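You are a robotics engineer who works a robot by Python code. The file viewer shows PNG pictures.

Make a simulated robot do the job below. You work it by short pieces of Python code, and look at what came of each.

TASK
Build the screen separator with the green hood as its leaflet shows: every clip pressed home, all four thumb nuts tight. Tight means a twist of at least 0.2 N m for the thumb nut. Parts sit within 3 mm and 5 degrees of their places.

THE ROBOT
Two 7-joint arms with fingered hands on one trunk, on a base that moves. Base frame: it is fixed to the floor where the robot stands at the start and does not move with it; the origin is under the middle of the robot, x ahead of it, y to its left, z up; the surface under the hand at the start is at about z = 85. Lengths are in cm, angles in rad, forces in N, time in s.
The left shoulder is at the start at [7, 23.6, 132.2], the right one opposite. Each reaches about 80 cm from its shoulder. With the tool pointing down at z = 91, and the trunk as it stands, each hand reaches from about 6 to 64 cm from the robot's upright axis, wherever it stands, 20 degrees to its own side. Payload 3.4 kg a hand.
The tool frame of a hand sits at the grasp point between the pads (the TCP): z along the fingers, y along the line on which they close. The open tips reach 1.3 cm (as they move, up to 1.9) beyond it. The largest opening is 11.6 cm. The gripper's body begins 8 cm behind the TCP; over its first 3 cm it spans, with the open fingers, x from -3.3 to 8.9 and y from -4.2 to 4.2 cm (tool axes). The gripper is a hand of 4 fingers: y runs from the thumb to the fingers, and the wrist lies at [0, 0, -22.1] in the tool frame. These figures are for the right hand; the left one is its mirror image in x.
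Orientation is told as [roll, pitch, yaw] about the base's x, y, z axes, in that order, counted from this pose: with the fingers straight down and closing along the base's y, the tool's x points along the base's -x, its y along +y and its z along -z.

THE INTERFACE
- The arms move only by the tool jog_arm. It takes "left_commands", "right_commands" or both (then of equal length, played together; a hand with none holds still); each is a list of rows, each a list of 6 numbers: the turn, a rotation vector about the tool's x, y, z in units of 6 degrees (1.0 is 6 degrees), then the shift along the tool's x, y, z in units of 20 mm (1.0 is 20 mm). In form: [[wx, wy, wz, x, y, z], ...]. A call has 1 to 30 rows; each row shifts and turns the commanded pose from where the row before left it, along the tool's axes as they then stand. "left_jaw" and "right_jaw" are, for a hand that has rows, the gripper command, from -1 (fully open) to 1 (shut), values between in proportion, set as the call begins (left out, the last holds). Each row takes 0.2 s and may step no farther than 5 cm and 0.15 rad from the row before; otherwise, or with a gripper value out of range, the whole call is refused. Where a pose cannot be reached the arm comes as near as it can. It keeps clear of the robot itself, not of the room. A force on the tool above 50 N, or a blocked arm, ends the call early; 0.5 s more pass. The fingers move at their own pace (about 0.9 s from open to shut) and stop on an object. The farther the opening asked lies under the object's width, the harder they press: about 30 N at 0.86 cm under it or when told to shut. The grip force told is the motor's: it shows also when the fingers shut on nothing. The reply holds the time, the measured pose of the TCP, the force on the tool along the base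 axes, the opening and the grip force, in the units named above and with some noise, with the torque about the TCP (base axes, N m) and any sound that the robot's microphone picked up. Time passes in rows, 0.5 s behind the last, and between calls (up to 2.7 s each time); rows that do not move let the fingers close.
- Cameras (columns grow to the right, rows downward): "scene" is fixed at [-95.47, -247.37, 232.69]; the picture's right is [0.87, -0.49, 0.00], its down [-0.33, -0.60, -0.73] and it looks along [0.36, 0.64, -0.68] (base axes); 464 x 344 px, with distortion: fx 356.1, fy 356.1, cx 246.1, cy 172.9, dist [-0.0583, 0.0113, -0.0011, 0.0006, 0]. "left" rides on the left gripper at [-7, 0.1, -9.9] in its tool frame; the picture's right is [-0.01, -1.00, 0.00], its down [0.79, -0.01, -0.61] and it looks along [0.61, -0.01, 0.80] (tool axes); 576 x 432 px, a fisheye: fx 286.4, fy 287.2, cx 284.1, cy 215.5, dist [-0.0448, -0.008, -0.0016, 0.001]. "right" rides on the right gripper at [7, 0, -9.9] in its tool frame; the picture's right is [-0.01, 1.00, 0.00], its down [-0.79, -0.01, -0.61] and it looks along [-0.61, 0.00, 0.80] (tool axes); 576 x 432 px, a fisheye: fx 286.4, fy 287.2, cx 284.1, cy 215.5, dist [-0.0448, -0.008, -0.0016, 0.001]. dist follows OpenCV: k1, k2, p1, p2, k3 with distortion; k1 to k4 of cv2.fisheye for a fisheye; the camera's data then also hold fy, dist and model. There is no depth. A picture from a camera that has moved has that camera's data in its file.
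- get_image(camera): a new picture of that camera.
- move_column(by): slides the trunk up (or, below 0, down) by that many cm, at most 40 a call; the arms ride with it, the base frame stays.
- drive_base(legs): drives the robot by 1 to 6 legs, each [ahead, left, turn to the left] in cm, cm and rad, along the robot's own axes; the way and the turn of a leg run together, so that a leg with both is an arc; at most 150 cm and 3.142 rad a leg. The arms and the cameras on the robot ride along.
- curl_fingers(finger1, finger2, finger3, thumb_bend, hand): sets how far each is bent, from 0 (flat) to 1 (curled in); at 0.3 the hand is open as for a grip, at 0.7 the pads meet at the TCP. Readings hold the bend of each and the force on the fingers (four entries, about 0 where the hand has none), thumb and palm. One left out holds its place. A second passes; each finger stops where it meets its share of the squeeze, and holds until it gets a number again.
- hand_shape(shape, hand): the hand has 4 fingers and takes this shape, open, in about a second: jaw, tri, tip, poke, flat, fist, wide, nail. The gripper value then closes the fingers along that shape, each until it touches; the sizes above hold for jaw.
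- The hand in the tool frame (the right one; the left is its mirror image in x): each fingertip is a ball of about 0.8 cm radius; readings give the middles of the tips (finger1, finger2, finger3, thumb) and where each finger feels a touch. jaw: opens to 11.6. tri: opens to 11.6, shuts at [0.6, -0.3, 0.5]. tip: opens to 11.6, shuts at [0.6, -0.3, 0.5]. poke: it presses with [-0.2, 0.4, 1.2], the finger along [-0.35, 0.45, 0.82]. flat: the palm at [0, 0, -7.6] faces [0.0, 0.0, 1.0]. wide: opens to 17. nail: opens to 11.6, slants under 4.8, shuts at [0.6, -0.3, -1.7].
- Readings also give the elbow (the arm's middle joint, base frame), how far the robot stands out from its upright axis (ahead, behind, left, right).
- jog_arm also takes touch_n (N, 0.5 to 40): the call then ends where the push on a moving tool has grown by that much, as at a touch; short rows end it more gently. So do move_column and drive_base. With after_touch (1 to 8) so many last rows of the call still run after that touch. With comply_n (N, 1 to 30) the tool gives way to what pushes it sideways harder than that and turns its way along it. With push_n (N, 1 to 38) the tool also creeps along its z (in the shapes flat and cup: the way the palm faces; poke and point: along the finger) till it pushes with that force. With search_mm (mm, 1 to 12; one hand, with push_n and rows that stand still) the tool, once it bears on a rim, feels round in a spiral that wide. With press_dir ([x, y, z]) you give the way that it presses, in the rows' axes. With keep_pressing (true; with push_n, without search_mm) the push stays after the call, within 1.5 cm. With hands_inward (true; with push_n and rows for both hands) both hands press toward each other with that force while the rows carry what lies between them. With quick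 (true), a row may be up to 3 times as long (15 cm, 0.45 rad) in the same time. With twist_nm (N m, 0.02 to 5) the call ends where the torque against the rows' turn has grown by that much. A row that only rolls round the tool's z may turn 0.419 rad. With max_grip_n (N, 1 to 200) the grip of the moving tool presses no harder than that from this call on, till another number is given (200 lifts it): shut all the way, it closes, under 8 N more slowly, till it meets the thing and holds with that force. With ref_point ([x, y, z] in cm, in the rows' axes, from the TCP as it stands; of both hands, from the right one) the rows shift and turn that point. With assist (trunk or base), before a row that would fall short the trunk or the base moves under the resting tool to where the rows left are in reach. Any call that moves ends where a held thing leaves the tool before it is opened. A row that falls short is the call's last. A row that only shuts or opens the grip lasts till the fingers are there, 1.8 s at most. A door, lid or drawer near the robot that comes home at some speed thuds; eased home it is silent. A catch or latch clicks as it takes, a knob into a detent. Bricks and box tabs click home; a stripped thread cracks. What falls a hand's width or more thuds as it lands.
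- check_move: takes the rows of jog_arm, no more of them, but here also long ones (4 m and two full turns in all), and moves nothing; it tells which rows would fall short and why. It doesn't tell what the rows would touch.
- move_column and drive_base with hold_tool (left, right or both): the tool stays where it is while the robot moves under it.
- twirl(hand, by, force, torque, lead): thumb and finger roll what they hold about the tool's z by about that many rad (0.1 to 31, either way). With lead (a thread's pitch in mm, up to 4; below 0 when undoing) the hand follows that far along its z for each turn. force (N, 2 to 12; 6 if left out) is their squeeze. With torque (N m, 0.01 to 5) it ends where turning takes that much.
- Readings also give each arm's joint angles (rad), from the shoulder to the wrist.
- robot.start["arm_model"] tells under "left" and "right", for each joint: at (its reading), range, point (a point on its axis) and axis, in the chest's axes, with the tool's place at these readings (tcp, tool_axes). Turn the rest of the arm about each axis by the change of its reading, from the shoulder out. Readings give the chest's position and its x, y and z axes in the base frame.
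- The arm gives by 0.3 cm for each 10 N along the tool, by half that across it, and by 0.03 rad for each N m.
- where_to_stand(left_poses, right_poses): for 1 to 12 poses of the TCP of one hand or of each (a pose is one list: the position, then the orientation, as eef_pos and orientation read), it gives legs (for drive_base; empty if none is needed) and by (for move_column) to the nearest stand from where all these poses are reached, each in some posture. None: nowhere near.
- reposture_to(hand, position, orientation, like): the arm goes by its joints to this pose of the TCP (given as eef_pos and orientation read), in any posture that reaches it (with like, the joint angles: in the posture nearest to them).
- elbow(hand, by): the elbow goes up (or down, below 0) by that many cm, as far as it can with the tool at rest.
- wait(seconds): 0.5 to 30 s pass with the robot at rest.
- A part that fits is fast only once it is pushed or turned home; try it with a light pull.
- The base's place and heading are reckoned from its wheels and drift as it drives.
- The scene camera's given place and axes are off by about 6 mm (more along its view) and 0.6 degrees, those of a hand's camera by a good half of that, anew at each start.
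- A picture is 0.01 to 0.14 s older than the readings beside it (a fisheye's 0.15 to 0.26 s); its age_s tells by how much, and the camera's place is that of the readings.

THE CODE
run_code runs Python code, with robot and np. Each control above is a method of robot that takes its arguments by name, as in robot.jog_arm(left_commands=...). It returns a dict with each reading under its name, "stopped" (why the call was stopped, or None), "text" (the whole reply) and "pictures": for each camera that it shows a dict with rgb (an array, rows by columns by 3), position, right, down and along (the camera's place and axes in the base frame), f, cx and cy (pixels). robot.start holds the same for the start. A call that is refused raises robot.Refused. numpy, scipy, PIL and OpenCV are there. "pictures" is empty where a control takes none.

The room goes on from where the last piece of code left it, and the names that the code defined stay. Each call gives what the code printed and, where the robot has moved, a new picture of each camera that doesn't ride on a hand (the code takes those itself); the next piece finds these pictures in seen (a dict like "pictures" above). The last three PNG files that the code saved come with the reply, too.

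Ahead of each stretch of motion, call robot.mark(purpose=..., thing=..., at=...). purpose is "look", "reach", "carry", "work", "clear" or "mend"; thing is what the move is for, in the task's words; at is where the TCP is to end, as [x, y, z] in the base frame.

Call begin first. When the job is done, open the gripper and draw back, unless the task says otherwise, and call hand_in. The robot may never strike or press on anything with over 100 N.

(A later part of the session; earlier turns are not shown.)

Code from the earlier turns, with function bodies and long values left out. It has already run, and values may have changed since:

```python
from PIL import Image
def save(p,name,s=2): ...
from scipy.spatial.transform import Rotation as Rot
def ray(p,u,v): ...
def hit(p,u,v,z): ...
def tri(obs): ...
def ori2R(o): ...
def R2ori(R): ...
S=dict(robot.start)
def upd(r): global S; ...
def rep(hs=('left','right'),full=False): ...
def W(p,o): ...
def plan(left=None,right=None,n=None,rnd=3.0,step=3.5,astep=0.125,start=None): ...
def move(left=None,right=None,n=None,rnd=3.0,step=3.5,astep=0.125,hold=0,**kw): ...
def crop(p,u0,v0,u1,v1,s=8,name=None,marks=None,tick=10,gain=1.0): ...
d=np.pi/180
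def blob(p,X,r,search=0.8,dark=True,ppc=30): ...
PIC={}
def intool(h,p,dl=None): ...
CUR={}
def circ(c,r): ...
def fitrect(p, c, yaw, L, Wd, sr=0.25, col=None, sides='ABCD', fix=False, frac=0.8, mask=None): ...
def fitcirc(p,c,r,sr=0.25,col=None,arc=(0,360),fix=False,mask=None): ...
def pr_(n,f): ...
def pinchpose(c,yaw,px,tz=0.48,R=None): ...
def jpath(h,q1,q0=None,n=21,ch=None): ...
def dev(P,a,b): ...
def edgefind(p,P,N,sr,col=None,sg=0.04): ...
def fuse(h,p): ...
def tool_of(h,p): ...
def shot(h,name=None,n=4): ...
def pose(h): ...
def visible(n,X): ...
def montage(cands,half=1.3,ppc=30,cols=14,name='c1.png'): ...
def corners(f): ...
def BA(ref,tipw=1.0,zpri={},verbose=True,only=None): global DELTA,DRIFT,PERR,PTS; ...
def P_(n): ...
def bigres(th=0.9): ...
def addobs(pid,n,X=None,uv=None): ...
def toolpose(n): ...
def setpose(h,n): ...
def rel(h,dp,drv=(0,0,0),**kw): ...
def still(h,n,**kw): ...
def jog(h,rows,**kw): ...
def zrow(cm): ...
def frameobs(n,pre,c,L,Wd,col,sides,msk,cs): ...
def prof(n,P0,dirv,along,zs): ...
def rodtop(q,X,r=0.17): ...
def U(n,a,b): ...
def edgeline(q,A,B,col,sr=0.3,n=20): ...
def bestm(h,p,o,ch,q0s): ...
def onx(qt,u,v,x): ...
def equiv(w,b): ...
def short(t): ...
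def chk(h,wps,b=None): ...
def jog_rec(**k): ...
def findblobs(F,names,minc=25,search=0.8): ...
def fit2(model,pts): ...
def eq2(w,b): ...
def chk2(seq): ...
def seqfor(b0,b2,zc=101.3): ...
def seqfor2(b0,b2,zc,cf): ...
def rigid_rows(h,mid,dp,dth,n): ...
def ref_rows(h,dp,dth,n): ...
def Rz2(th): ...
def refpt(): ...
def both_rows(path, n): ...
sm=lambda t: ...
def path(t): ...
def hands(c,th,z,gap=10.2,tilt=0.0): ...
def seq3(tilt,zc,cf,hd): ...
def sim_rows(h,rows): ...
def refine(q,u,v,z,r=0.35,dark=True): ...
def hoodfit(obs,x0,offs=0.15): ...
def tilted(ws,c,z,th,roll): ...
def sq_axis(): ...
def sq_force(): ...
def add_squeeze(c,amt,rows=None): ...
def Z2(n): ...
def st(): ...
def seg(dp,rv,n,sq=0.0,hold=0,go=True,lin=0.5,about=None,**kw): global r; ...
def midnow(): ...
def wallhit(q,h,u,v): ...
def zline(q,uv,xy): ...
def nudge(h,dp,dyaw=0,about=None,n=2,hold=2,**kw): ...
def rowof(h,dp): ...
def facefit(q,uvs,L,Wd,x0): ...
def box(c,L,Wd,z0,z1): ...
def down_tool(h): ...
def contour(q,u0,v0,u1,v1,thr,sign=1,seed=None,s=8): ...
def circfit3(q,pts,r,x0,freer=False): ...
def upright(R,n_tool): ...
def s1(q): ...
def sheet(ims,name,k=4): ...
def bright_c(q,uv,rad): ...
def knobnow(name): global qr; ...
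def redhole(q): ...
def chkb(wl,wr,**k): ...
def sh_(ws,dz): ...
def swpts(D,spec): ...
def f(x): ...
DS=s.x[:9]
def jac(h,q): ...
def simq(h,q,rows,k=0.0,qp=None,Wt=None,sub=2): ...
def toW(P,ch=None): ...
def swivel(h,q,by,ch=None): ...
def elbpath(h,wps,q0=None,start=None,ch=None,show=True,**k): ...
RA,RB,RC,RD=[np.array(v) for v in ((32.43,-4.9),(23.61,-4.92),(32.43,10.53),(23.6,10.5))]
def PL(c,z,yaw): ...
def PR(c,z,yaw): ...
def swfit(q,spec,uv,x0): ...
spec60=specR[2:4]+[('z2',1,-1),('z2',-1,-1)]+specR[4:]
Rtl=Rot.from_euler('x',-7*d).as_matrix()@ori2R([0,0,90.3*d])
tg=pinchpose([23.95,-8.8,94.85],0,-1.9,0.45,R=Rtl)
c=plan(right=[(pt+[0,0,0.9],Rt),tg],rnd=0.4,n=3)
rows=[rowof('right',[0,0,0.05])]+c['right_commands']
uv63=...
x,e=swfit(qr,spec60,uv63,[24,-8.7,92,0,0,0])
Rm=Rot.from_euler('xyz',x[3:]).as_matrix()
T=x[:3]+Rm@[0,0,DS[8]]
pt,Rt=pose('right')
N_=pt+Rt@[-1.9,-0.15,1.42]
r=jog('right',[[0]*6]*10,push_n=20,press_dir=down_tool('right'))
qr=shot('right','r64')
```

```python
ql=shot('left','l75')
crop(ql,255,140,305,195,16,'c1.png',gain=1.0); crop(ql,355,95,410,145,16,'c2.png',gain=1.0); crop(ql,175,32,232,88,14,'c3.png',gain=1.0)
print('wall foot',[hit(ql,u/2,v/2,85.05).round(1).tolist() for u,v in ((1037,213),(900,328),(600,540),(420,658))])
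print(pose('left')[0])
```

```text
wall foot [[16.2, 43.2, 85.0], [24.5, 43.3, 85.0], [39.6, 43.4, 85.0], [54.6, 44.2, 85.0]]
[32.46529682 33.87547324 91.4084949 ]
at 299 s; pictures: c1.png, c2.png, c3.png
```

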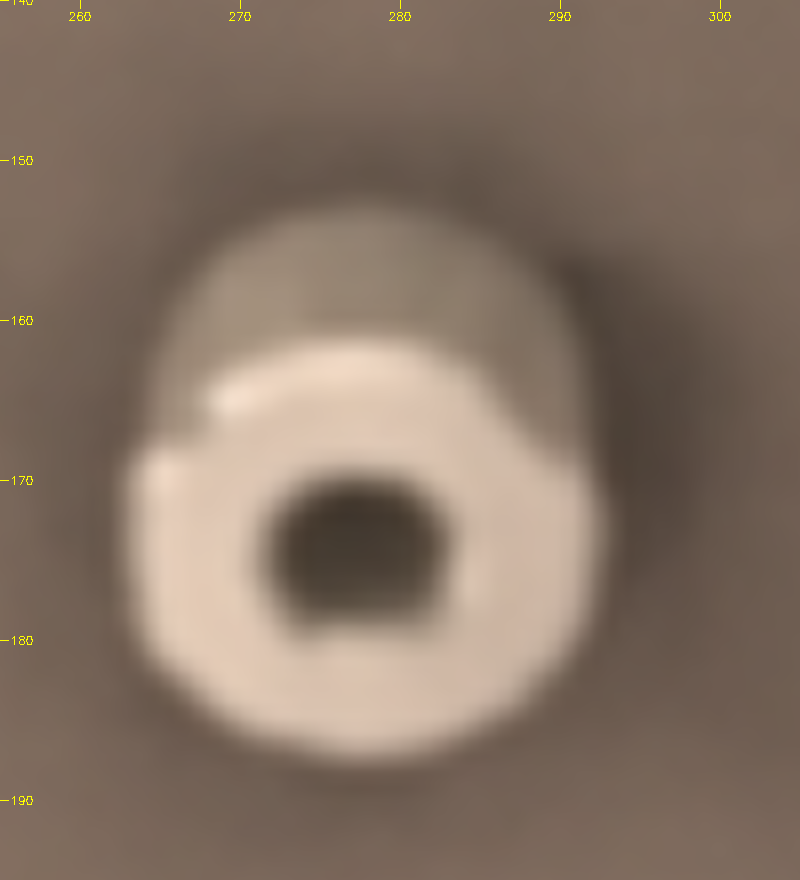

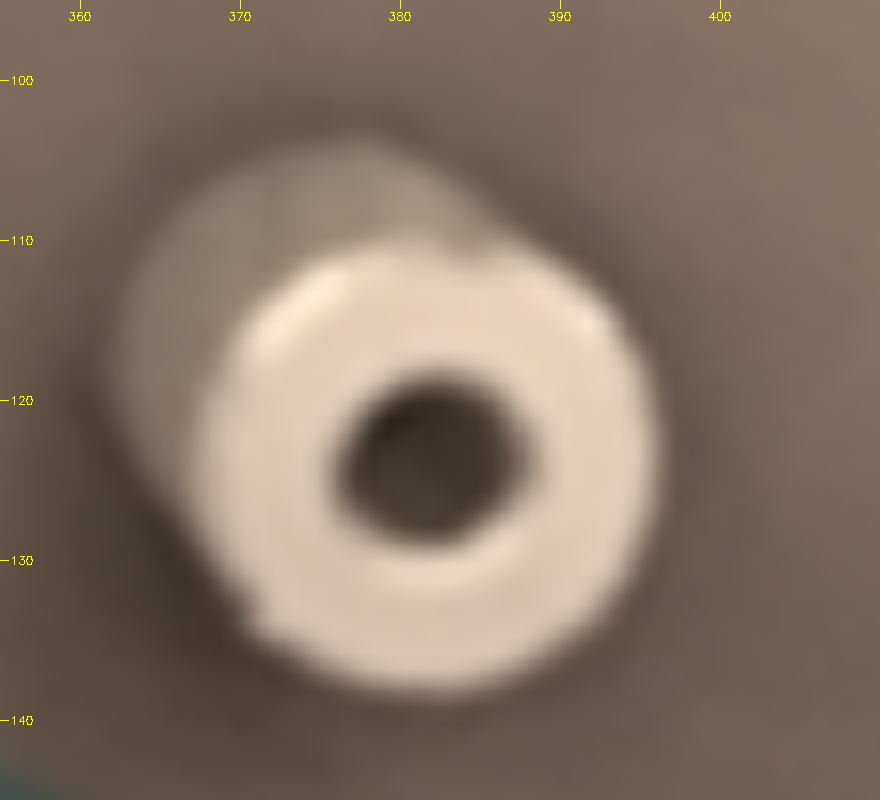

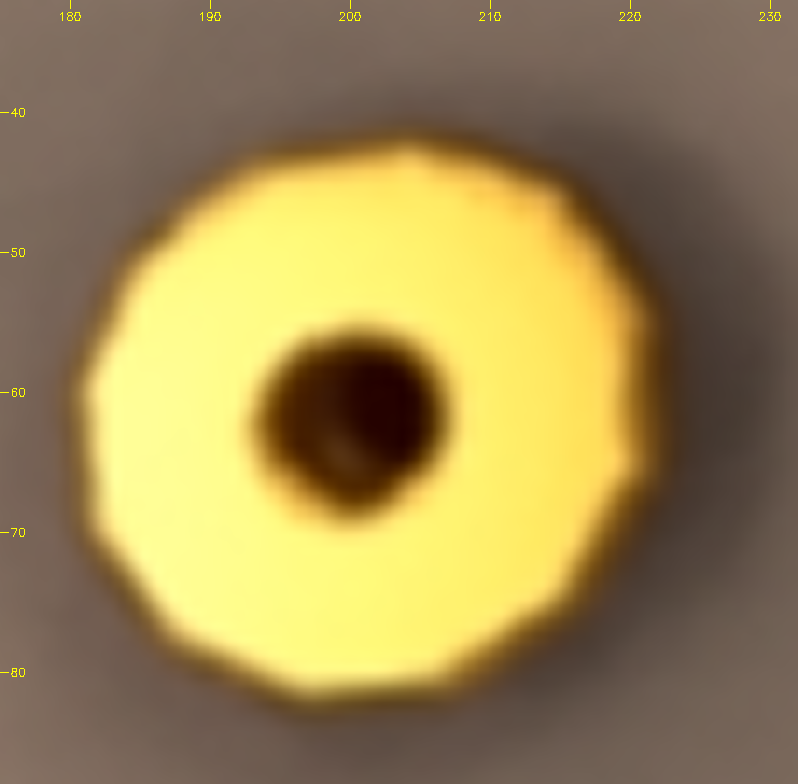

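```python
fw=np.array([np.cos(45*d),np.sin(45*d),0])
b=hit(ql,277.7,152.5,85.05)
for zt in (86.1,86.2,86.3,86.4,86.5):
    T=hit(ql,277.5,174.4,zt); w=np.linalg.norm(hit(ql,262.7,173,zt-.1)-hit(ql,292.7,173,zt-.1)); print(zt,T.round(2),round(w,2),'foot+r',(b+fw*w/2*0.98).round(2),'S4',hit(ql,382,123.5,zt)[:2].round(2),'hole',np.linalg.norm(hit(ql,271.5,174.5,zt)-hit(ql,283.5,174.5,zt)).round(2))
print('N2',hit(ql,200.3,62,85.85).round(2),np.linalg.norm(hit(ql,180,62,85.8)-hit(ql,222,61,85.8)).round(2))
print('stick ends',[hit(ql,u/2,v/2,85.65).round(1).tolist() for u,v in ((576,170),(594,185),(823,5))])
# S1 height from several views
print(tri([(P_('r29'),331/2-.25,176/2-.25),(P_('r22'),500/2-.25,184/2-.25),(P_('r25'),1036/2-.25,278/2-.25),(P_('r58'),133/2-.25,181/2-.25),(P_('r40'),662/2-.25,692/2-.25)]))
```

```text
86.1 [33.93 35.11 86.1 ] 1.86 foot+r [33.87 35.03 85.05] S4 [27.04 36.83] hole 0.74
86.2 [33.89 35.07 86.2 ] 1.85 foot+r [33.87 35.02 85.05] S4 [27.04 36.78] hole 0.74
86.3 [33.85 35.03 86.3 ] 1.83 foot+r [33.86 35.02 85.05] S4 [27.05 36.73] hole 0.73
86.4 [33.8  34.99 86.4 ] 1.82 foot+r [33.86 35.01 85.05] S4 [27.05 36.68] hole 0.73
86.5 [33.76 34.96 86.5 ] 1.81 foot+r [33.85 35.01 85.05] S4 [27.05 36.64] hole 0.72
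N2 [31.9  27.05 85.85] 2.47
stick ends [[29.6, 31.6, 85.6], [29.6, 32.3, 85.6], [20.6, 32.2, 85.6]]
(array([ 40.27134578, -15.90027021,  86.15318973]), [array([ 0.2, -3.4]), array([-2.6,  0.1]), array([0., 0.]), array([ 1. , -0.4]), array([0.2, 0.9])])
at 299 s; pictures: none, as the robot has not moved
```

```python
S3=np.array([33.87,35.04]); S4=np.array([27.04,36.76]); S1=np.array([40.3,-15.85]); S2=np.array([49.91,-9.24])
pt,Rt=pose('right'); CUR['right']=(pt+np.array([0.1,0.05,-0.5]),ori2R([0,0.122,1.573]),S['time'])
robot.mark(purpose='clear',thing='red switch',at=[24.3,-11,96.5])
r=move(right=[W([24.3,-11,96.4],[0,0.1,1.6])],n=1)
robot.mark(purpose='reach',thing='spacer',at=[float(x) for x in PR(S1,86,180)[0]])
wr=[W([33,-16,97],[0,0,130*d]),PR(S1+[0.5,0],93,175),PR(S1,90,180),PR(S1,87.8,180)]
wl=[PL(S3,87.8,-135)]
elbpath('left',wl+[PL(S3,86,-135)]); elbpath('right',wr); print(chkb(wl,wr))
r=move(left=wl,right=wr,rnd=2.5,step=3.0,hold=3,right_jaw=1-2.9/8.5); rep()
qr=shot('right','r65'); ql=shot('left','l76'); save(qr,'r.png',2); save(ql,'l.png',2)
def spacer(q,c,z=86.25):
    b=blob(q,[c[0],c[1],z],0.33,0.5); f=fitcirc(q,b,0.36,sr=0.15,col=np.array([-1,-1,-1.])); return f['c'],f['r']
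for h,q,c in (('left',ql,S3),('right',qr,S1)):
    X,rr=spacer(q,c); pt,Rt=pose(h); print(h,X.round(2),round(rr,2),'in tool',(Rt.T@(X-pt)).round(2))
```

```text
elbow max y 33.9 end [  4.5  32.4 121.1] q [-0.31  0.64 -0.07  1.59  0.61 -1.23 -0.77] margin 0.66 j6
  elbow max y -38.7 end [ 34.1 -39.  128.8] q [ 1.02  0.46 -1.94  1.48 -2.11  0.97 -0.22] margin 0.34 j5
(15, 'every row is in reach')
t 305.0 stopped: None base [4.13, -7.31, 0.06] chest z 143.0 out [47.3, 26.3, 47.0, 40.7]
left [32.67, 33.61, 88.29] [-0.004, 0.0, -2.355] F [-0.9, 1.0, 0.8] M [-0.04, 0.0, -0.02] open 2.92 grip 0.0 
   q [-0.342, 0.66, -0.051, 1.662, 0.623, -1.272, -0.744] elb [4.3, 33.07, 121.62] ff [0.0, 0.0, 0.1, 0.0, 0.0, 0.1]
right [42.24, -15.86, 88.27] [0.001, -0.004, -3.138] F [0.3, 0.2, 0.4] M [-0.03, 0.05, 0.0] open 2.8 grip 0.0 
   q [1.012, 0.464, -1.923, 1.485, -2.108, 0.986, -0.234] elb [34.08, -39.15, 128.56] ff [0.0, 0.0, 0.0, 0.0, 0.0, 0.0]
  > left joints allow a turn about the tool's z of: [2.618, -3.491]
  > right joints allow a turn about the tool's z of: [3.84, -2.967]
  > stops so far: 4, the hardest at 53 N
left [33.98 34.82 86.25] 0.34 in tool [1.89 0.12 1.96]
right [ 40.3  -15.83  86.25] 0.35 in tool [-1.96 -0.    2.07]
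at 305 s; pictures: scene, r.png, l.png
```

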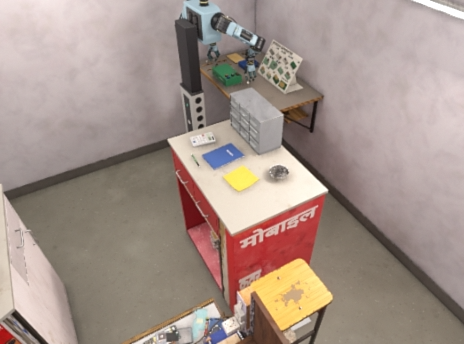

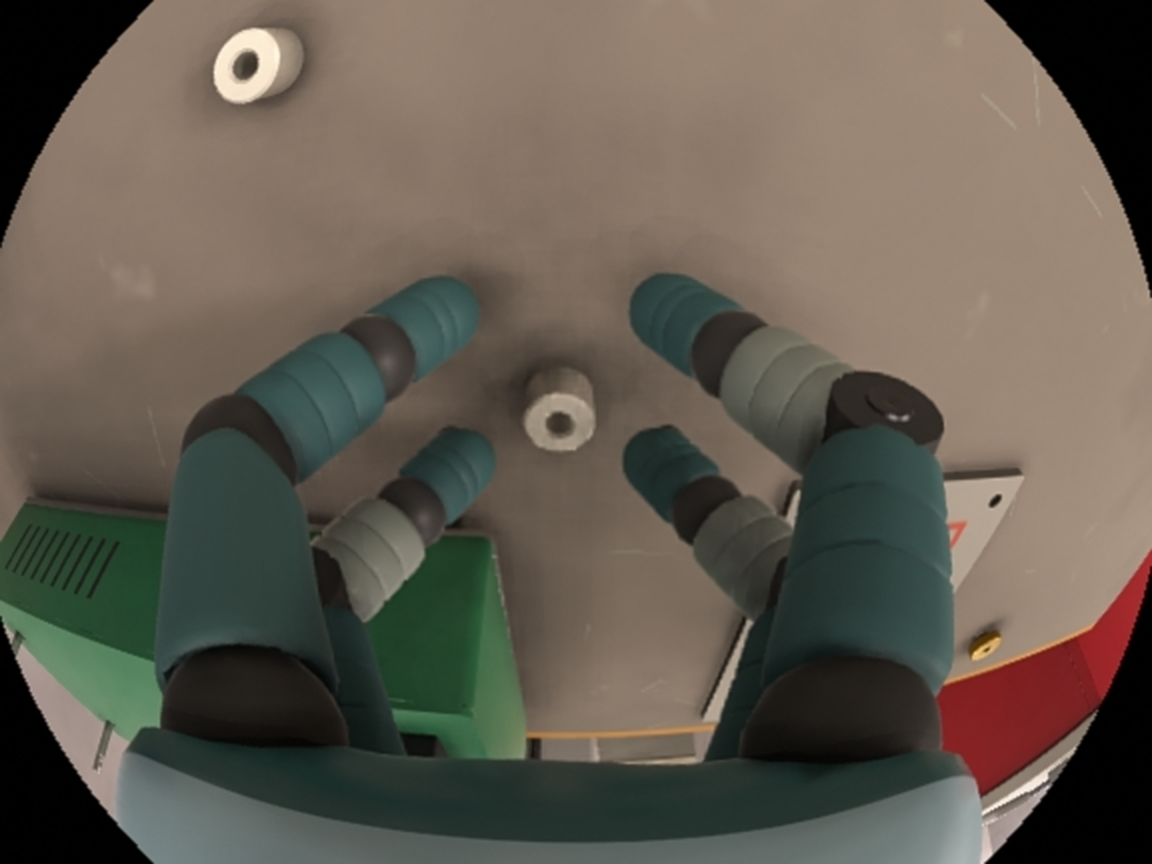

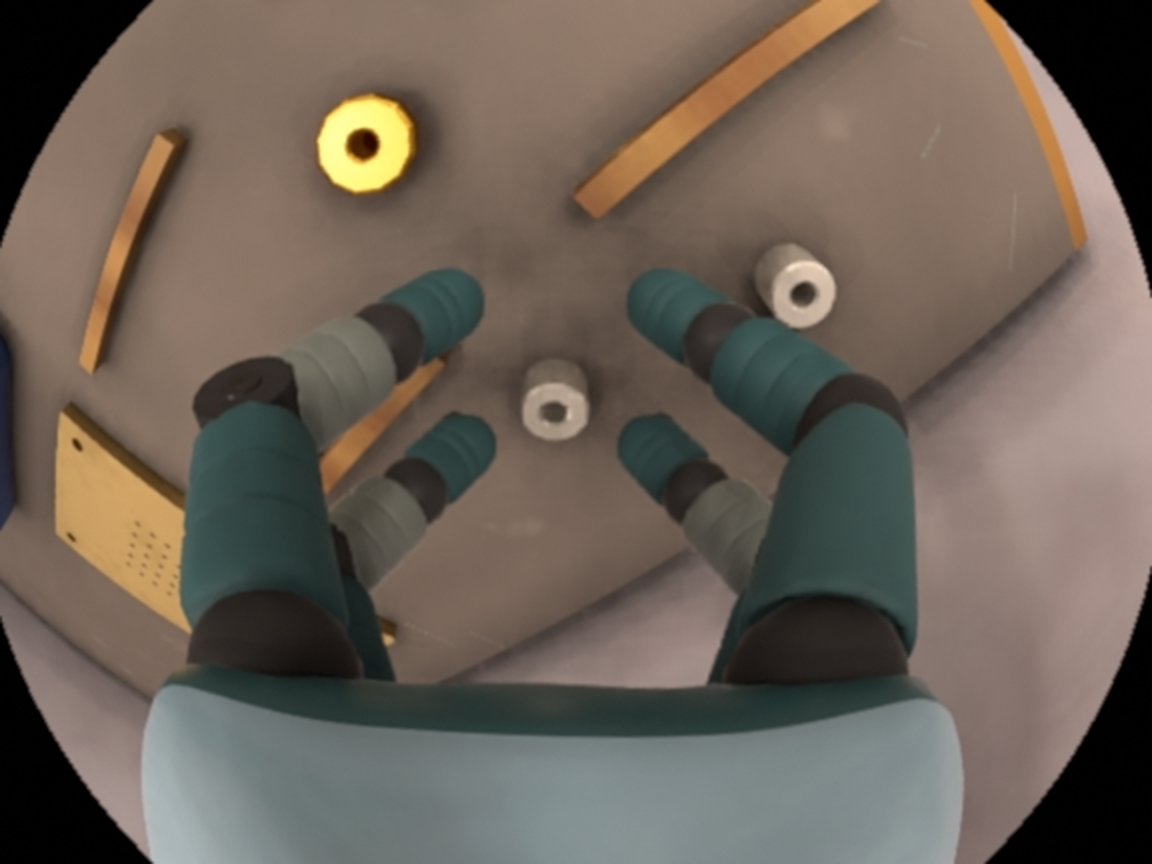

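```python
Xl=spacer(ql,S3)[0]; Xr=spacer(qr,S1)[0]
r=move(left=[PL(Xl,86.02,-135)],right=[PR(Xr,86.02,180)],n=2,hold=2); rep()
ql=shot('left','l77'); qr=shot('right','r66'); ok=True
for h,q,c,px in (('left',ql,Xl,1.9),('right',qr,Xr,-1.9)):
    X,rr=spacer(q,c); pt,Rt=pose(h); v=Rt.T@(X-pt); print(h,X.round(2),round(rr,2),'in tool',v.round(2)); ok&=abs(v[0]-px)<0.22 and abs(v[1])<0.3 and v[2]<0.36
if ok:
    r=upd(robot.curl_fingers(hand='left',finger2=0.75,finger3=0.75)); r=upd(robot.curl_fingers(hand='right',finger2=0.75,finger3=0.75)); rep()
    ql=shot('left','l78'); qr=shot('right','r67')
Image.fromarray(np.vstack([np.hstack([crop(P_(n),245,185,315,260,7,None,gain=1.2) for n in ('l77','r66')]),np.hstack([crop(q,245,185,315,260,7,None,gain=1.2) for q in (ql,qr)])])).save('c1.png')
```

```text
t 306.1 stopped: None base [4.13, -7.31, 0.06] chest z 143.0 out [47.4, 26.3, 46.3, 39.9]
left [32.62, 33.39, 86.52] [-0.004, 0.0, -2.357] F [0.1, 0.3, -0.5] M [0.02, -0.05, 0.02] open 2.92 grip 0.0 
   q [-0.312, 0.635, -0.084, 1.595, 0.604, -1.23, -0.757] elb [4.56, 32.19, 121.41] ff [0.0, 0.1, 0.1, 0.0, 0.0, 0.0]
right [42.43, -15.84, 86.51] [0.001, 0.003, -3.141] F [0.1, 0.2, -0.2] M [-0.01, -0.01, -0.01] open 2.8 grip 0.0 
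   q [0.977, 0.431, -1.929, 1.41, -2.122, 0.944, -0.25] elb [33.76, -38.32, 127.72] ff [0.1, 0.0, 0.1, 0.0, 0.1, 0.0]
  > left joints allow a turn about the tool's z of: [2.618, -3.491]
  > right joints allow a turn about the tool's z of: [3.84, -2.967]
  > stops so far: 4, the hardest at 53 N
left [33.8  34.95 86.25] 0.34 in tool [ 2.01 -0.23  0.2 ]
right [ 40.19 -15.89  86.25] 0.35 in tool [-2.22  0.02  0.3 ]
at 306 s; pictures: scene, c1.png
```

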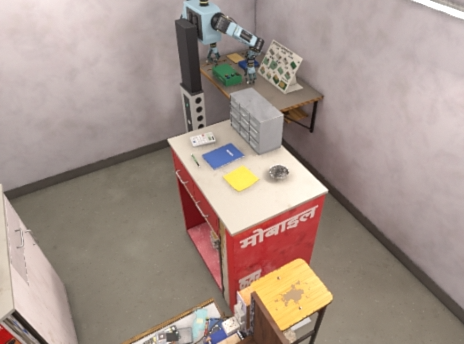

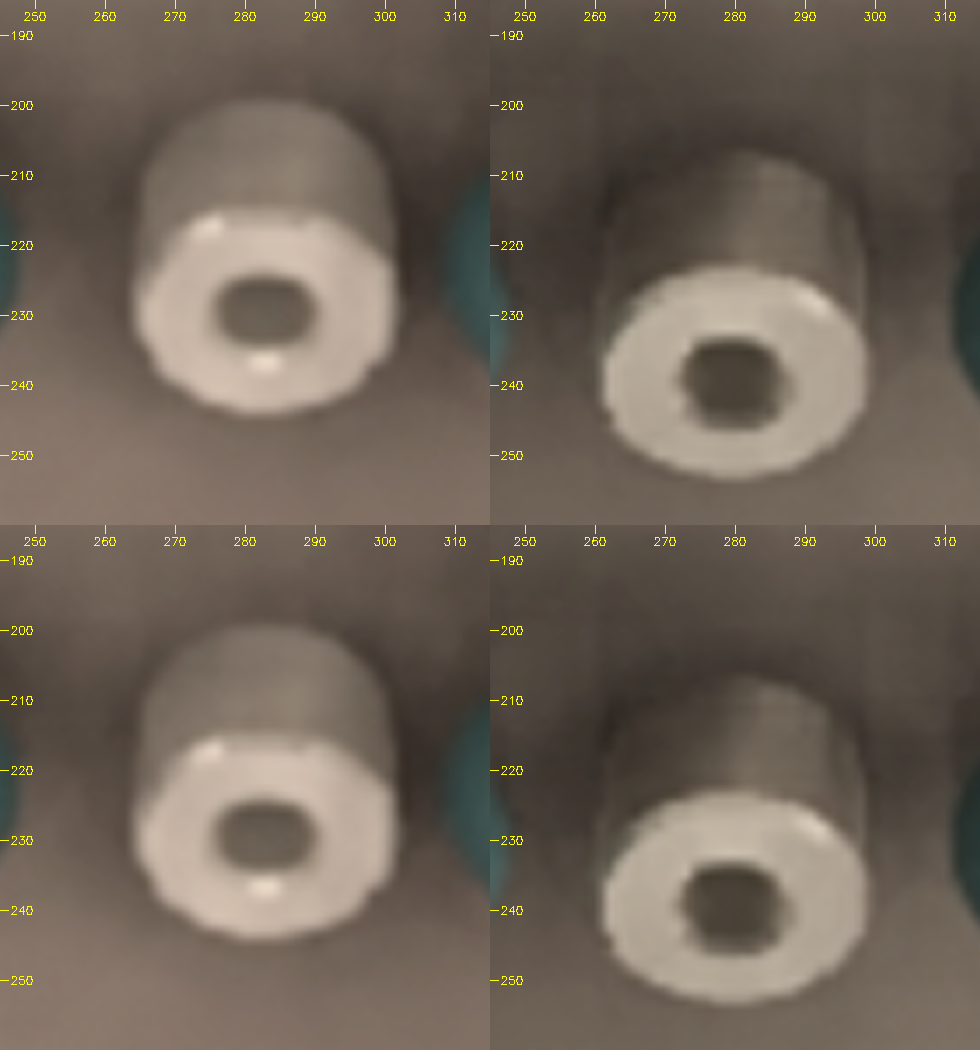

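```python
r=upd(robot.jog_arm(left_commands=[[0,0,0,0.12/2,-0.18/2,0.0]]+[[0.]*6],right_commands=[[0,0,0,-0.3/2,0,0.06/2]]+[[0.]*6]))
ql=shot('left','l77'); qr=shot('right','r66')
for h,q,c,px in (('left',ql,Xl,1.9),('right',qr,Xr,-1.9)):
    X,rr=spacer(q,c); pt,Rt=pose(h); v=Rt.T@(X-pt); print(h,X.round(2),round(rr,2),'in tool',v.round(2))
r=upd(robot.curl_fingers(hand='left',finger2=0.75,finger3=0.75)); r=upd(robot.curl_fingers(hand='right',finger2=0.75,finger3=0.75)); rep()
ql=shot('left','l78'); qr=shot('right','r67')
Image.fromarray(np.vstack([np.hstack([crop(P_(n),245,185,315,260,7,None,gain=1.2) for n in ('l77','r66')]),np.hstack([crop(q,245,185,315,260,7,None,gain=1.2) for q in (ql,qr)])])).save('c1.png')
```

```text
left [33.89 35.06 86.25] 0.34 in tool [ 1.91 -0.17  0.24]
right [ 40.1  -15.86  86.25] 0.39 in tool [-2.05 -0.    0.2 ]
t 308.5 stopped: None base [4.13, -7.31, 0.06] chest z 143.0 out [47.0, 26.3, 46.5, 40.1]
left [32.62, 33.66, 86.55] [-0.004, 0.0, -2.355] F [0.2, -0.6, 0.0] M [-0.02, -0.03, -0.01] open 2.99 grip 8.6 
   q [-0.311, 0.639, -0.08, 1.592, 0.609, -1.23, -0.763] elb [4.77, 32.61, 121.28] ff [0.0, 8.4, 8.4, 0.0, 0.0, 0.1]
right [42.11, -15.81, 86.42] [0.001, 0.005, -3.139] F [0.1, 0.7, 0.6] M [0.01, 0.0, 0.02] open 2.95 grip 9.7 
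   q [0.974, 0.436, -1.93, 1.421, -2.131, 0.946, -0.239] elb [33.93, -38.6, 127.46] ff [0.0, 9.2, 9.2, 0.1, 0.1, 0.1]
  > left_touch: [-, [1.83, 0.84, 0.35], [1.96, -0.75, 0.35], -]
  > right_touch: [-, [-1.9, 0.92, 0.41], [-1.75, -0.85, 0.45], -]
  > stops so far: 4, the hardest at 53 N
at 309 s; pictures: scene, c1.png
```

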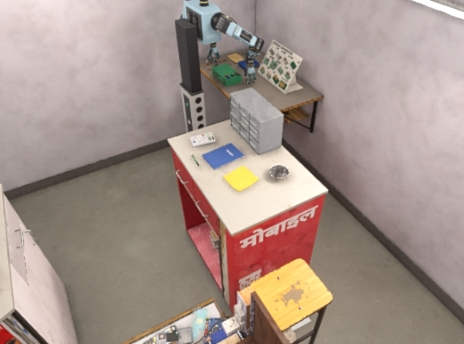

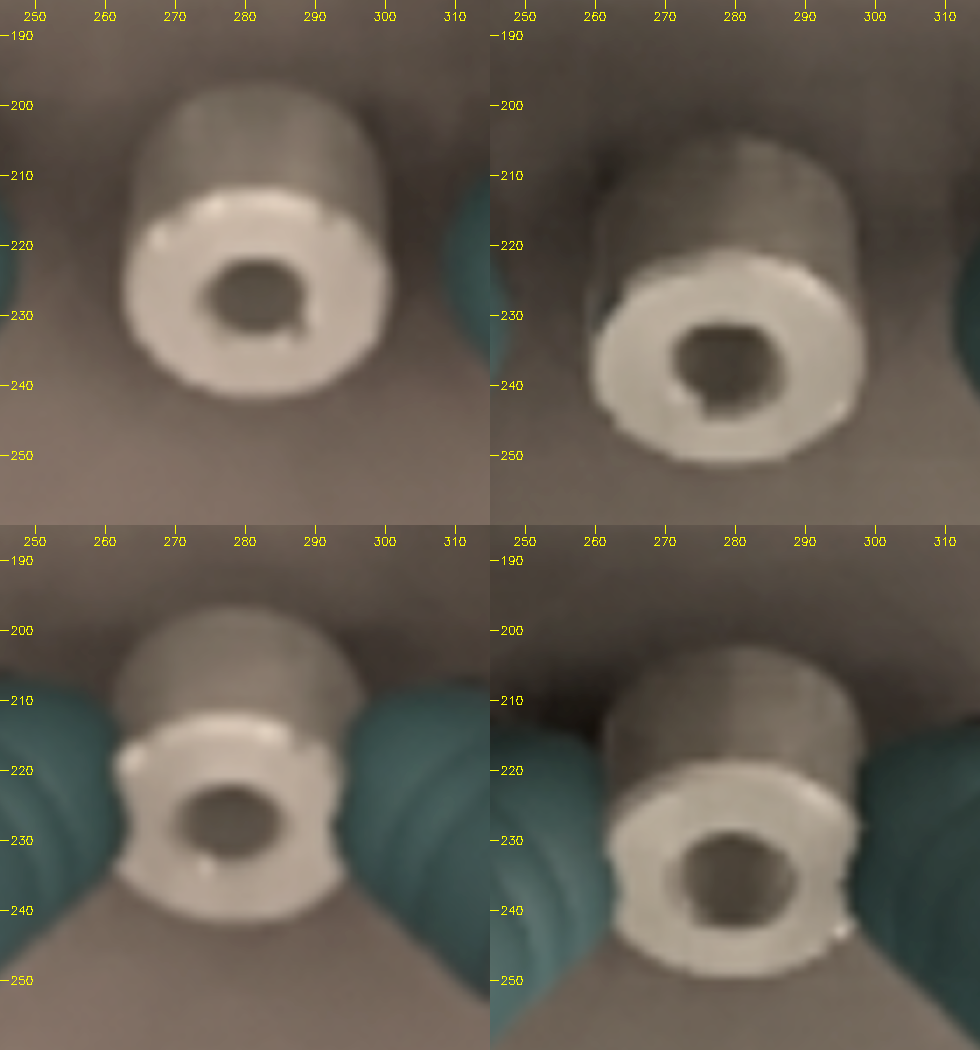

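```python
def inhand(h,name,uv,zt):
    qt=intool(h,PIC[name][2]); dr=ray(qt,*uv); return qt['position']+dr*(zt-qt['position'][2])/dr[2]
spL=inhand('left','l78',(277.7,227.3),toolpose('l78')[0][2]-86.25); spR=inhand('right','r67',(279.5,235.3),toolpose('r67')[0][2]-86.25); print(spL,spR)
spL=spL+[0,0,1.2]; spR=spR+[0,0,1.2]
def HP(v,c,z,yaw):
    R=ori2R([0,0,yaw*d]); return (np.array([c[0],c[1],z])-R@v,R)
wl=[HP(spL,S3-[0,0.5],89,-135),HP(spL,(33.5,22),97.5,-155),HP(spL,RC+[0,1],99,-180),HP(spL,RC,97.3,-180)]
wr=[HP(spR,S1,90,180),HP(spR,(38,-12),98,180),HP(spR,RB+[1,0],99,180),HP(spR,RB,97.3,180)]
wl2=wl+[HP(spL,RC,92.1,-180)]; wr2=wr+[HP(spR,RB,92.1,180)]
elbpath('left',wl2); elbpath('right',wr2); print(chkb(wl2,wr2))
```

```text
[1.9090438  0.01706889 0.23821498] [-1.9076172   0.02319478  0.21016278]
  elbow max y 34.1 end [  7.1  30.2 119.1] q [-0.17  0.58 -0.66  2.06  0.33 -1.55 -0.84] margin 0.24 j4
  elbow max y -32.2 end [ 34.  -32.2 126.2] q [ 0.95  0.2  -2.    1.84 -2.34  1.29  0.38] margin 0.50 j4
(13, 'every row is in reach')
at 309 s; pictures: scene
```

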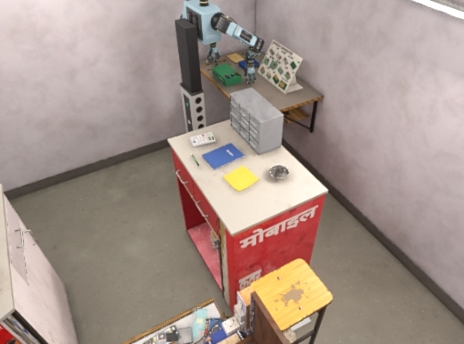

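```python
robot.mark(purpose='carry',thing='spacer',at=[float(x) for x in wl2[-1][0]])
r=move(left=wl,right=wr,rnd=2.5,step=2.8,hold=3); rep()
ql=shot('left','l79'); qr=shot('right','r68'); save(ql,'l.png',2); save(qr,'r.png',2)
Image.fromarray(np.hstack([crop(q,250,140,310,255,9,None,gain=1.4) for q in (ql,qr)])).save('c1.png')
```

```text
t 311.9 stopped: None base [4.13, -7.31, 0.06] chest z 143.03 out [37.4, 26.3, 45.5, 33.6]
left [30.21, 10.62, 98.67] [0.001, 0.004, 3.138] F [0.3, -0.1, 0.0] M [0.0, -0.03, 0.0] open 2.99 grip 8.6 
   q [-0.161, 0.614, -0.623, 2.229, 0.377, -1.695, -0.808] elb [7.43, 30.95, 119.84] ff [0.0, 8.4, 8.4, 0.0, 0.0, 0.0]
right [25.24, -4.73, 98.79] [-0.004, -0.004, 3.136] F [-0.1, 0.2, -0.1] M [0.03, -0.01, 0.01] open 2.96 grip 8.7 
   q [1.023, 0.229, -1.941, 1.998, -2.271, 1.395, 0.429] elb [35.03, -33.05, 128.11] ff [0.0, 8.9, 8.9, 0.0, 0.1, 0.1]
  > left_touch: [-, [1.8, 0.83, 0.35], [1.9, -0.82, 0.42], -]
  > right_touch: [-, [-1.91, 0.94, 0.39], [-1.82, -0.86, 0.41], -]
  > left joints allow a turn about the tool's z of: [2.618, -2.443]
  > right joints allow a turn about the tool's z of: [3.142, -3.84]
  > stops so far: 4, the hardest at 53 N
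at 312 s; pictures: scene, l.png, r.png, c1.png
```

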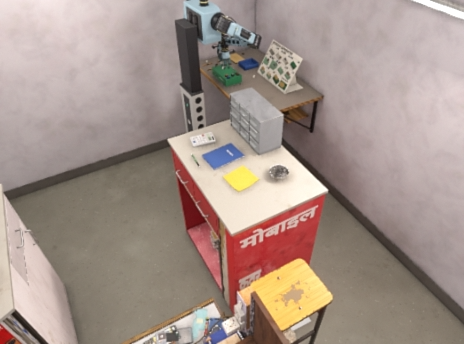

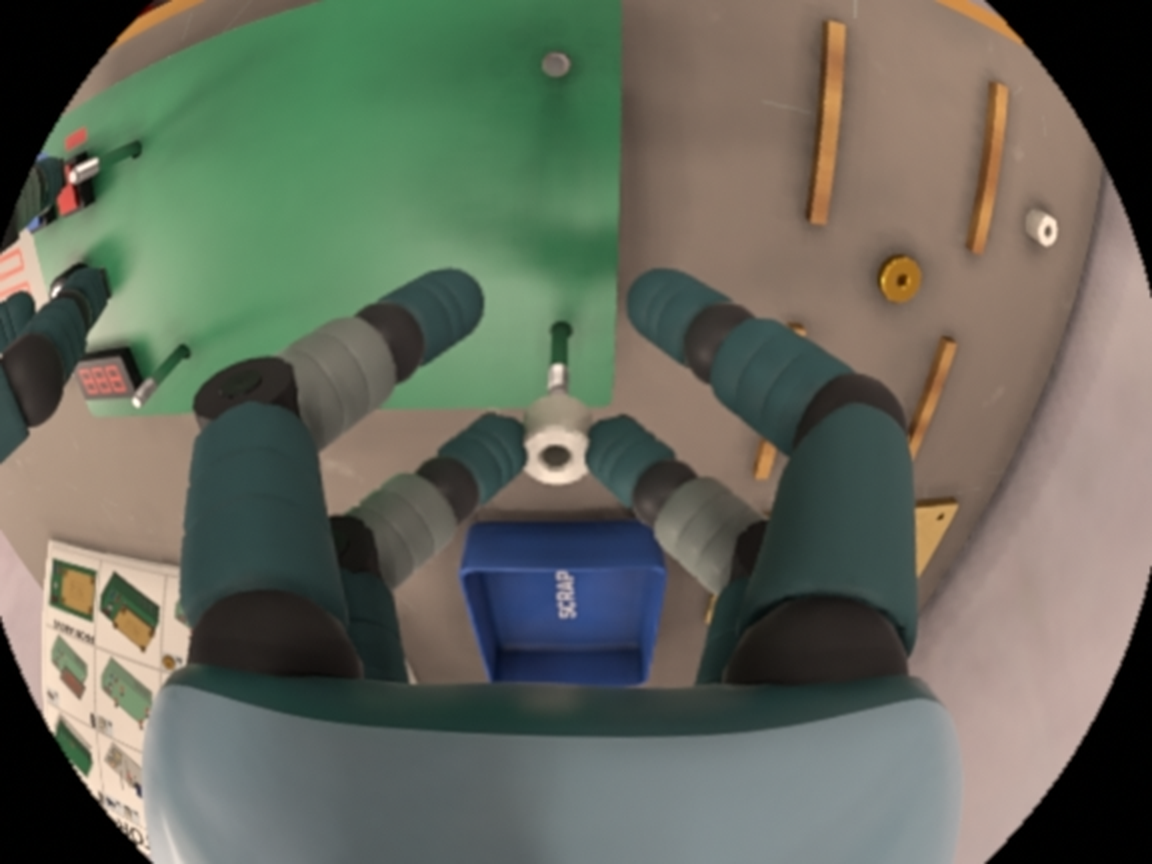

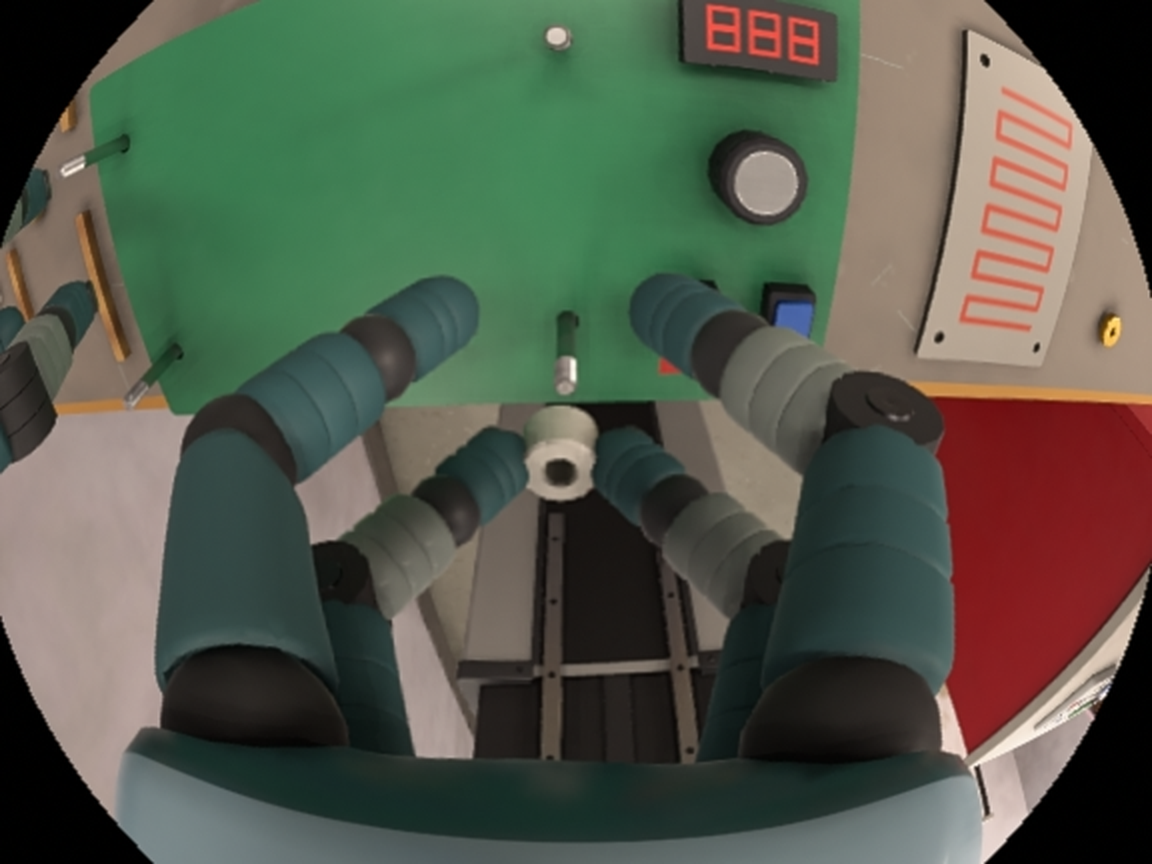

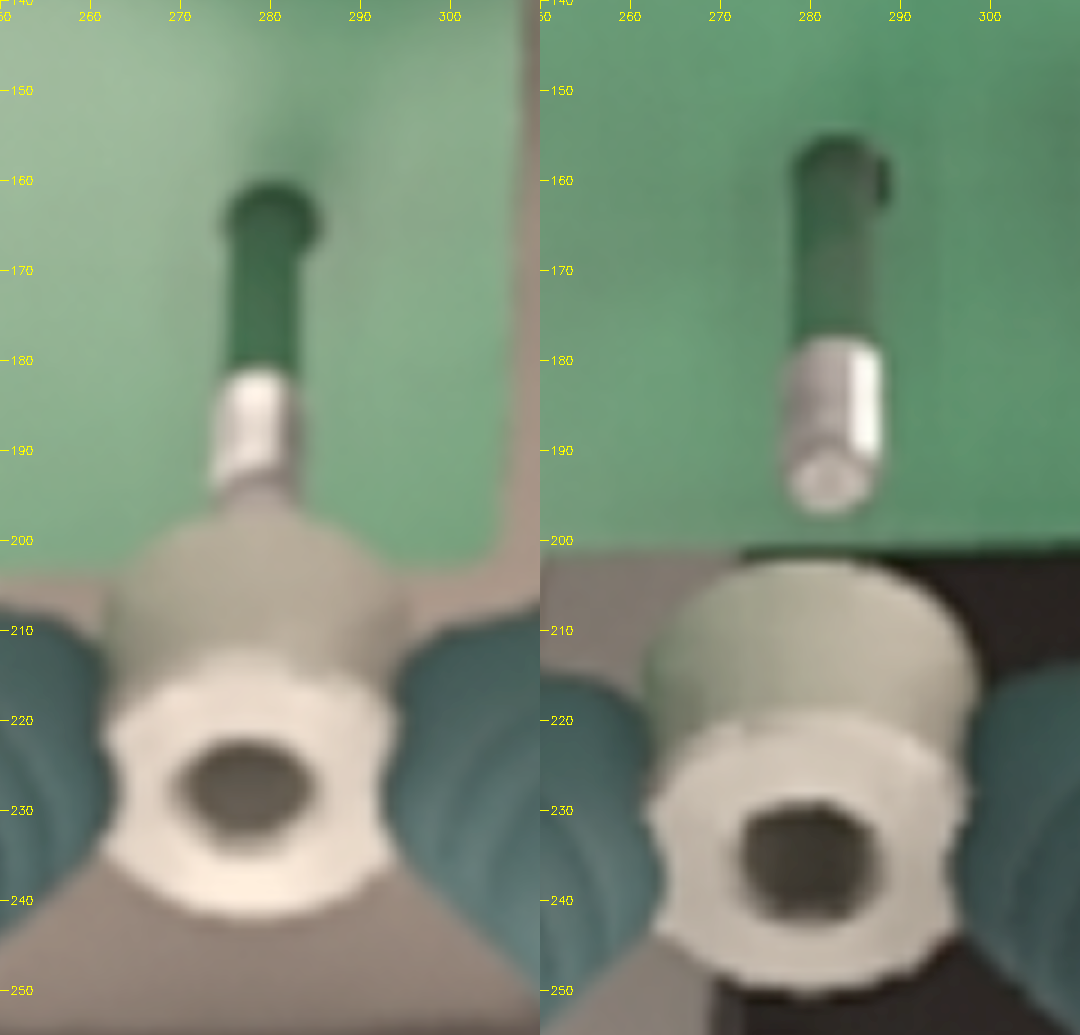

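```python
import inspect
for h,n,uv,uvb,sp in (('left','l79',(278.5,196.5),(279.5,165),spL),('right','r68',(282,193.3),(282.5,160),spR)):
    q=P_(n); tp,tR=toolpose(n)
    print(h,'tool',tp.round(2),R2ori(tR).round(3),'spacer',(tp+tR@sp).round(2),'rodtop',hit(q,*uv,95.6).round(2),'rod base',hit(q,*uvb,91.98).round(2))
a=crop(P_('l79'),230,130,330,270,s=6); b=crop(P_('r68'),230,130,330,270,s=6)
Image.fromarray(np.hstack([a,b])).save('a.png')
print(RA,RB,RC,RD)
```

```text
left tool [30.17 10.56 98.62] [0.001 0.004 3.138] spacer [32.09 10.53 97.19] rodtop [32.21 10.51 95.6 ] rod base [32.15 10.51 91.98]
right tool [25.26 -4.81 98.79] [-0.005 -0.004  3.137] spacer [23.34 -4.82 97.39] rodtop [23.62 -4.91 95.6 ] rod base [23.75 -4.9  91.98]
[32.43 -4.9 ] [23.61 -4.92] [32.43 10.53] [23.6 10.5]
at 312 s; pictures: a.png
```

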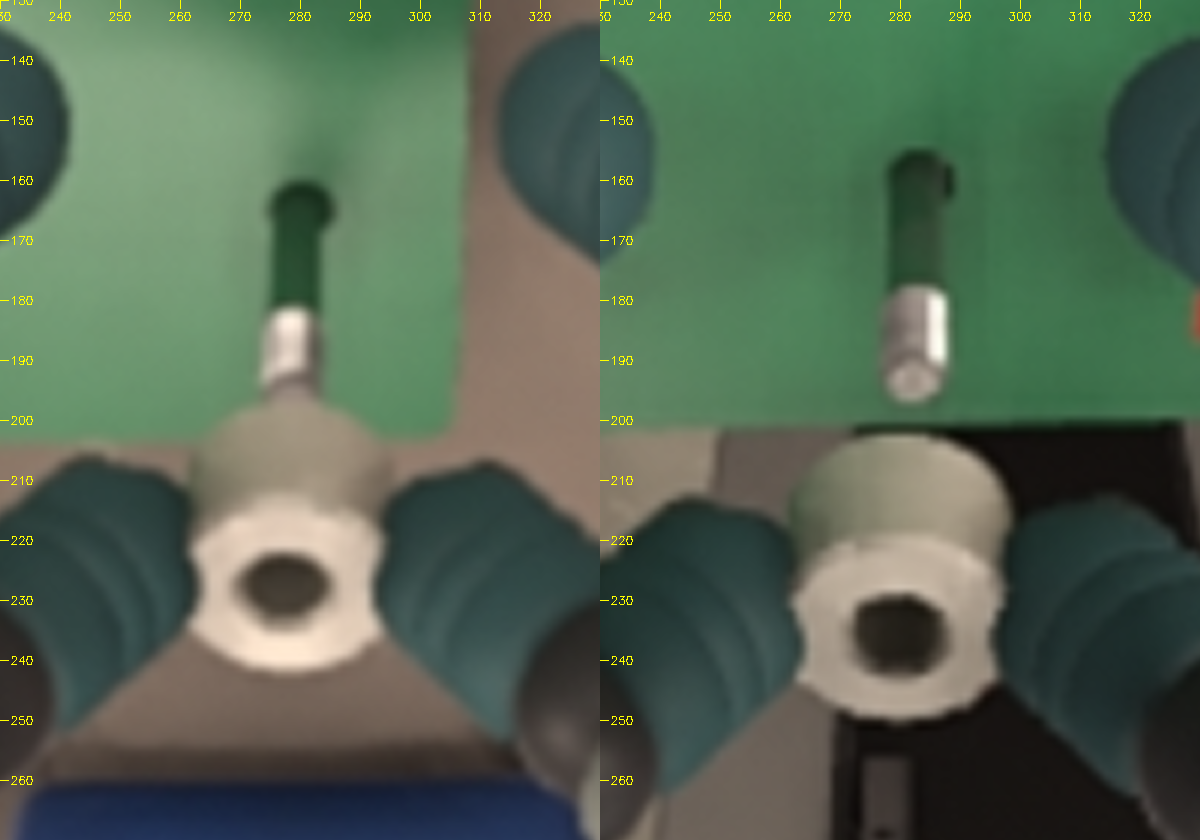

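```python
print(inhand('left','l79',(277.5,227.5),0.24).round(2), inhand('right','r68',(279.7,235.7),0.21).round(2))
robot.mark(purpose='carry',thing='white spacers onto rods',at=[30.3,10.55,97.3])
pl,Rl=pose('left'); pr,Rr=pose('right')
wl=[HP(spL,[32.2,10.51],95.9,180)]; wr=[HP(spR,[23.65,-4.91],95.9,180)]
print(pl,wl[0][0],pr,wr[0][0])
move(left=wl,right=wr,n=4,hold=3); rep()
ql=shot('left','l80'); qr=shot('right','r69')
def rodmarks(h,n,c,sp):
    tp,tR=toolpose(n); b=tp+tR@sp; t=tp+tR@(sp-[0,0,1.2]); th=np.linspace(0,2*np.pi,40)
    cir=lambda c,r: np.array(c)+r*np.c_[np.cos(th),np.sin(th),0*th]
    print(h,'spacer bottom',b.round(2))
    return [cir(t,0.36),cir(b,0.9),cir([c[0],c[1],91.98],0.25),cir([c[0],c[1],95.6],0.25)]
a=crop(P_('l80'),230,130,330,270,s=6,marks=rodmarks('left','l80',[32.2,10.51],spL)); b=crop(P_('r69'),230,130,330,270,s=6,marks=rodmarks('right','r69',[23.65,-4.91],spR))
Image.fromarray(np.hstack([a,b])).save('a.png')
```

```text
[1.92 0.03 0.24] [-1.93  0.03  0.21]
[30.17352267 10.55694548 98.61653144] [30.2909562  10.52706889 97.33821498] [25.25707096 -4.81128781 98.79147587] [25.5576172  -4.88680522 97.31016278]
t 313.3 stopped: None base [4.13, -7.31, 0.06] chest z 143.03 out [37.1, 26.3, 45.4, 33.3]
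left [30.48, 10.7, 97.5] [0.001, 0.004, 3.139] F [-0.1, -0.7, -0.3] M [0.0, -0.03, -0.02] open 2.99 grip 8.4 
   q [-0.161, 0.613, -0.632, 2.19, 0.37, -1.66, -0.815] elb [7.23, 30.83, 119.61] ff [0.1, 8.3, 8.3, 0.0, 0.0, 0.0]
right [25.56, -4.8, 97.1] [0.003, 0.001, -3.14] F [0.5, 0.0, 0.1] M [0.01, -0.03, 0.04] open 2.96 grip 9.2 
   q [1.007, 0.22, -1.962, 1.948, -2.29, 1.365, 0.405] elb [34.93, -32.62, 127.57] ff [0.0, 9.0, 8.9, 0.0, 0.1, 0.0]
  > left_touch: [-, [1.8, 0.82, 0.33], [1.88, -0.73, 0.46], -]
  > right_touch: [-, [-1.87, 0.9, 0.45], [-1.81, -0.82, 0.39], -]
  > left joints allow a turn about the tool's z of: [2.618, -2.443]
  > right joints allow a turn about the tool's z of: [3.142, -3.84]
  > stops so far: 4, the hardest at 53 N
left spacer bottom [32.32 10.6  96.02]
right spacer bottom [23.68 -4.86 95.8 ]
at 313 s; pictures: scene, a.png
```

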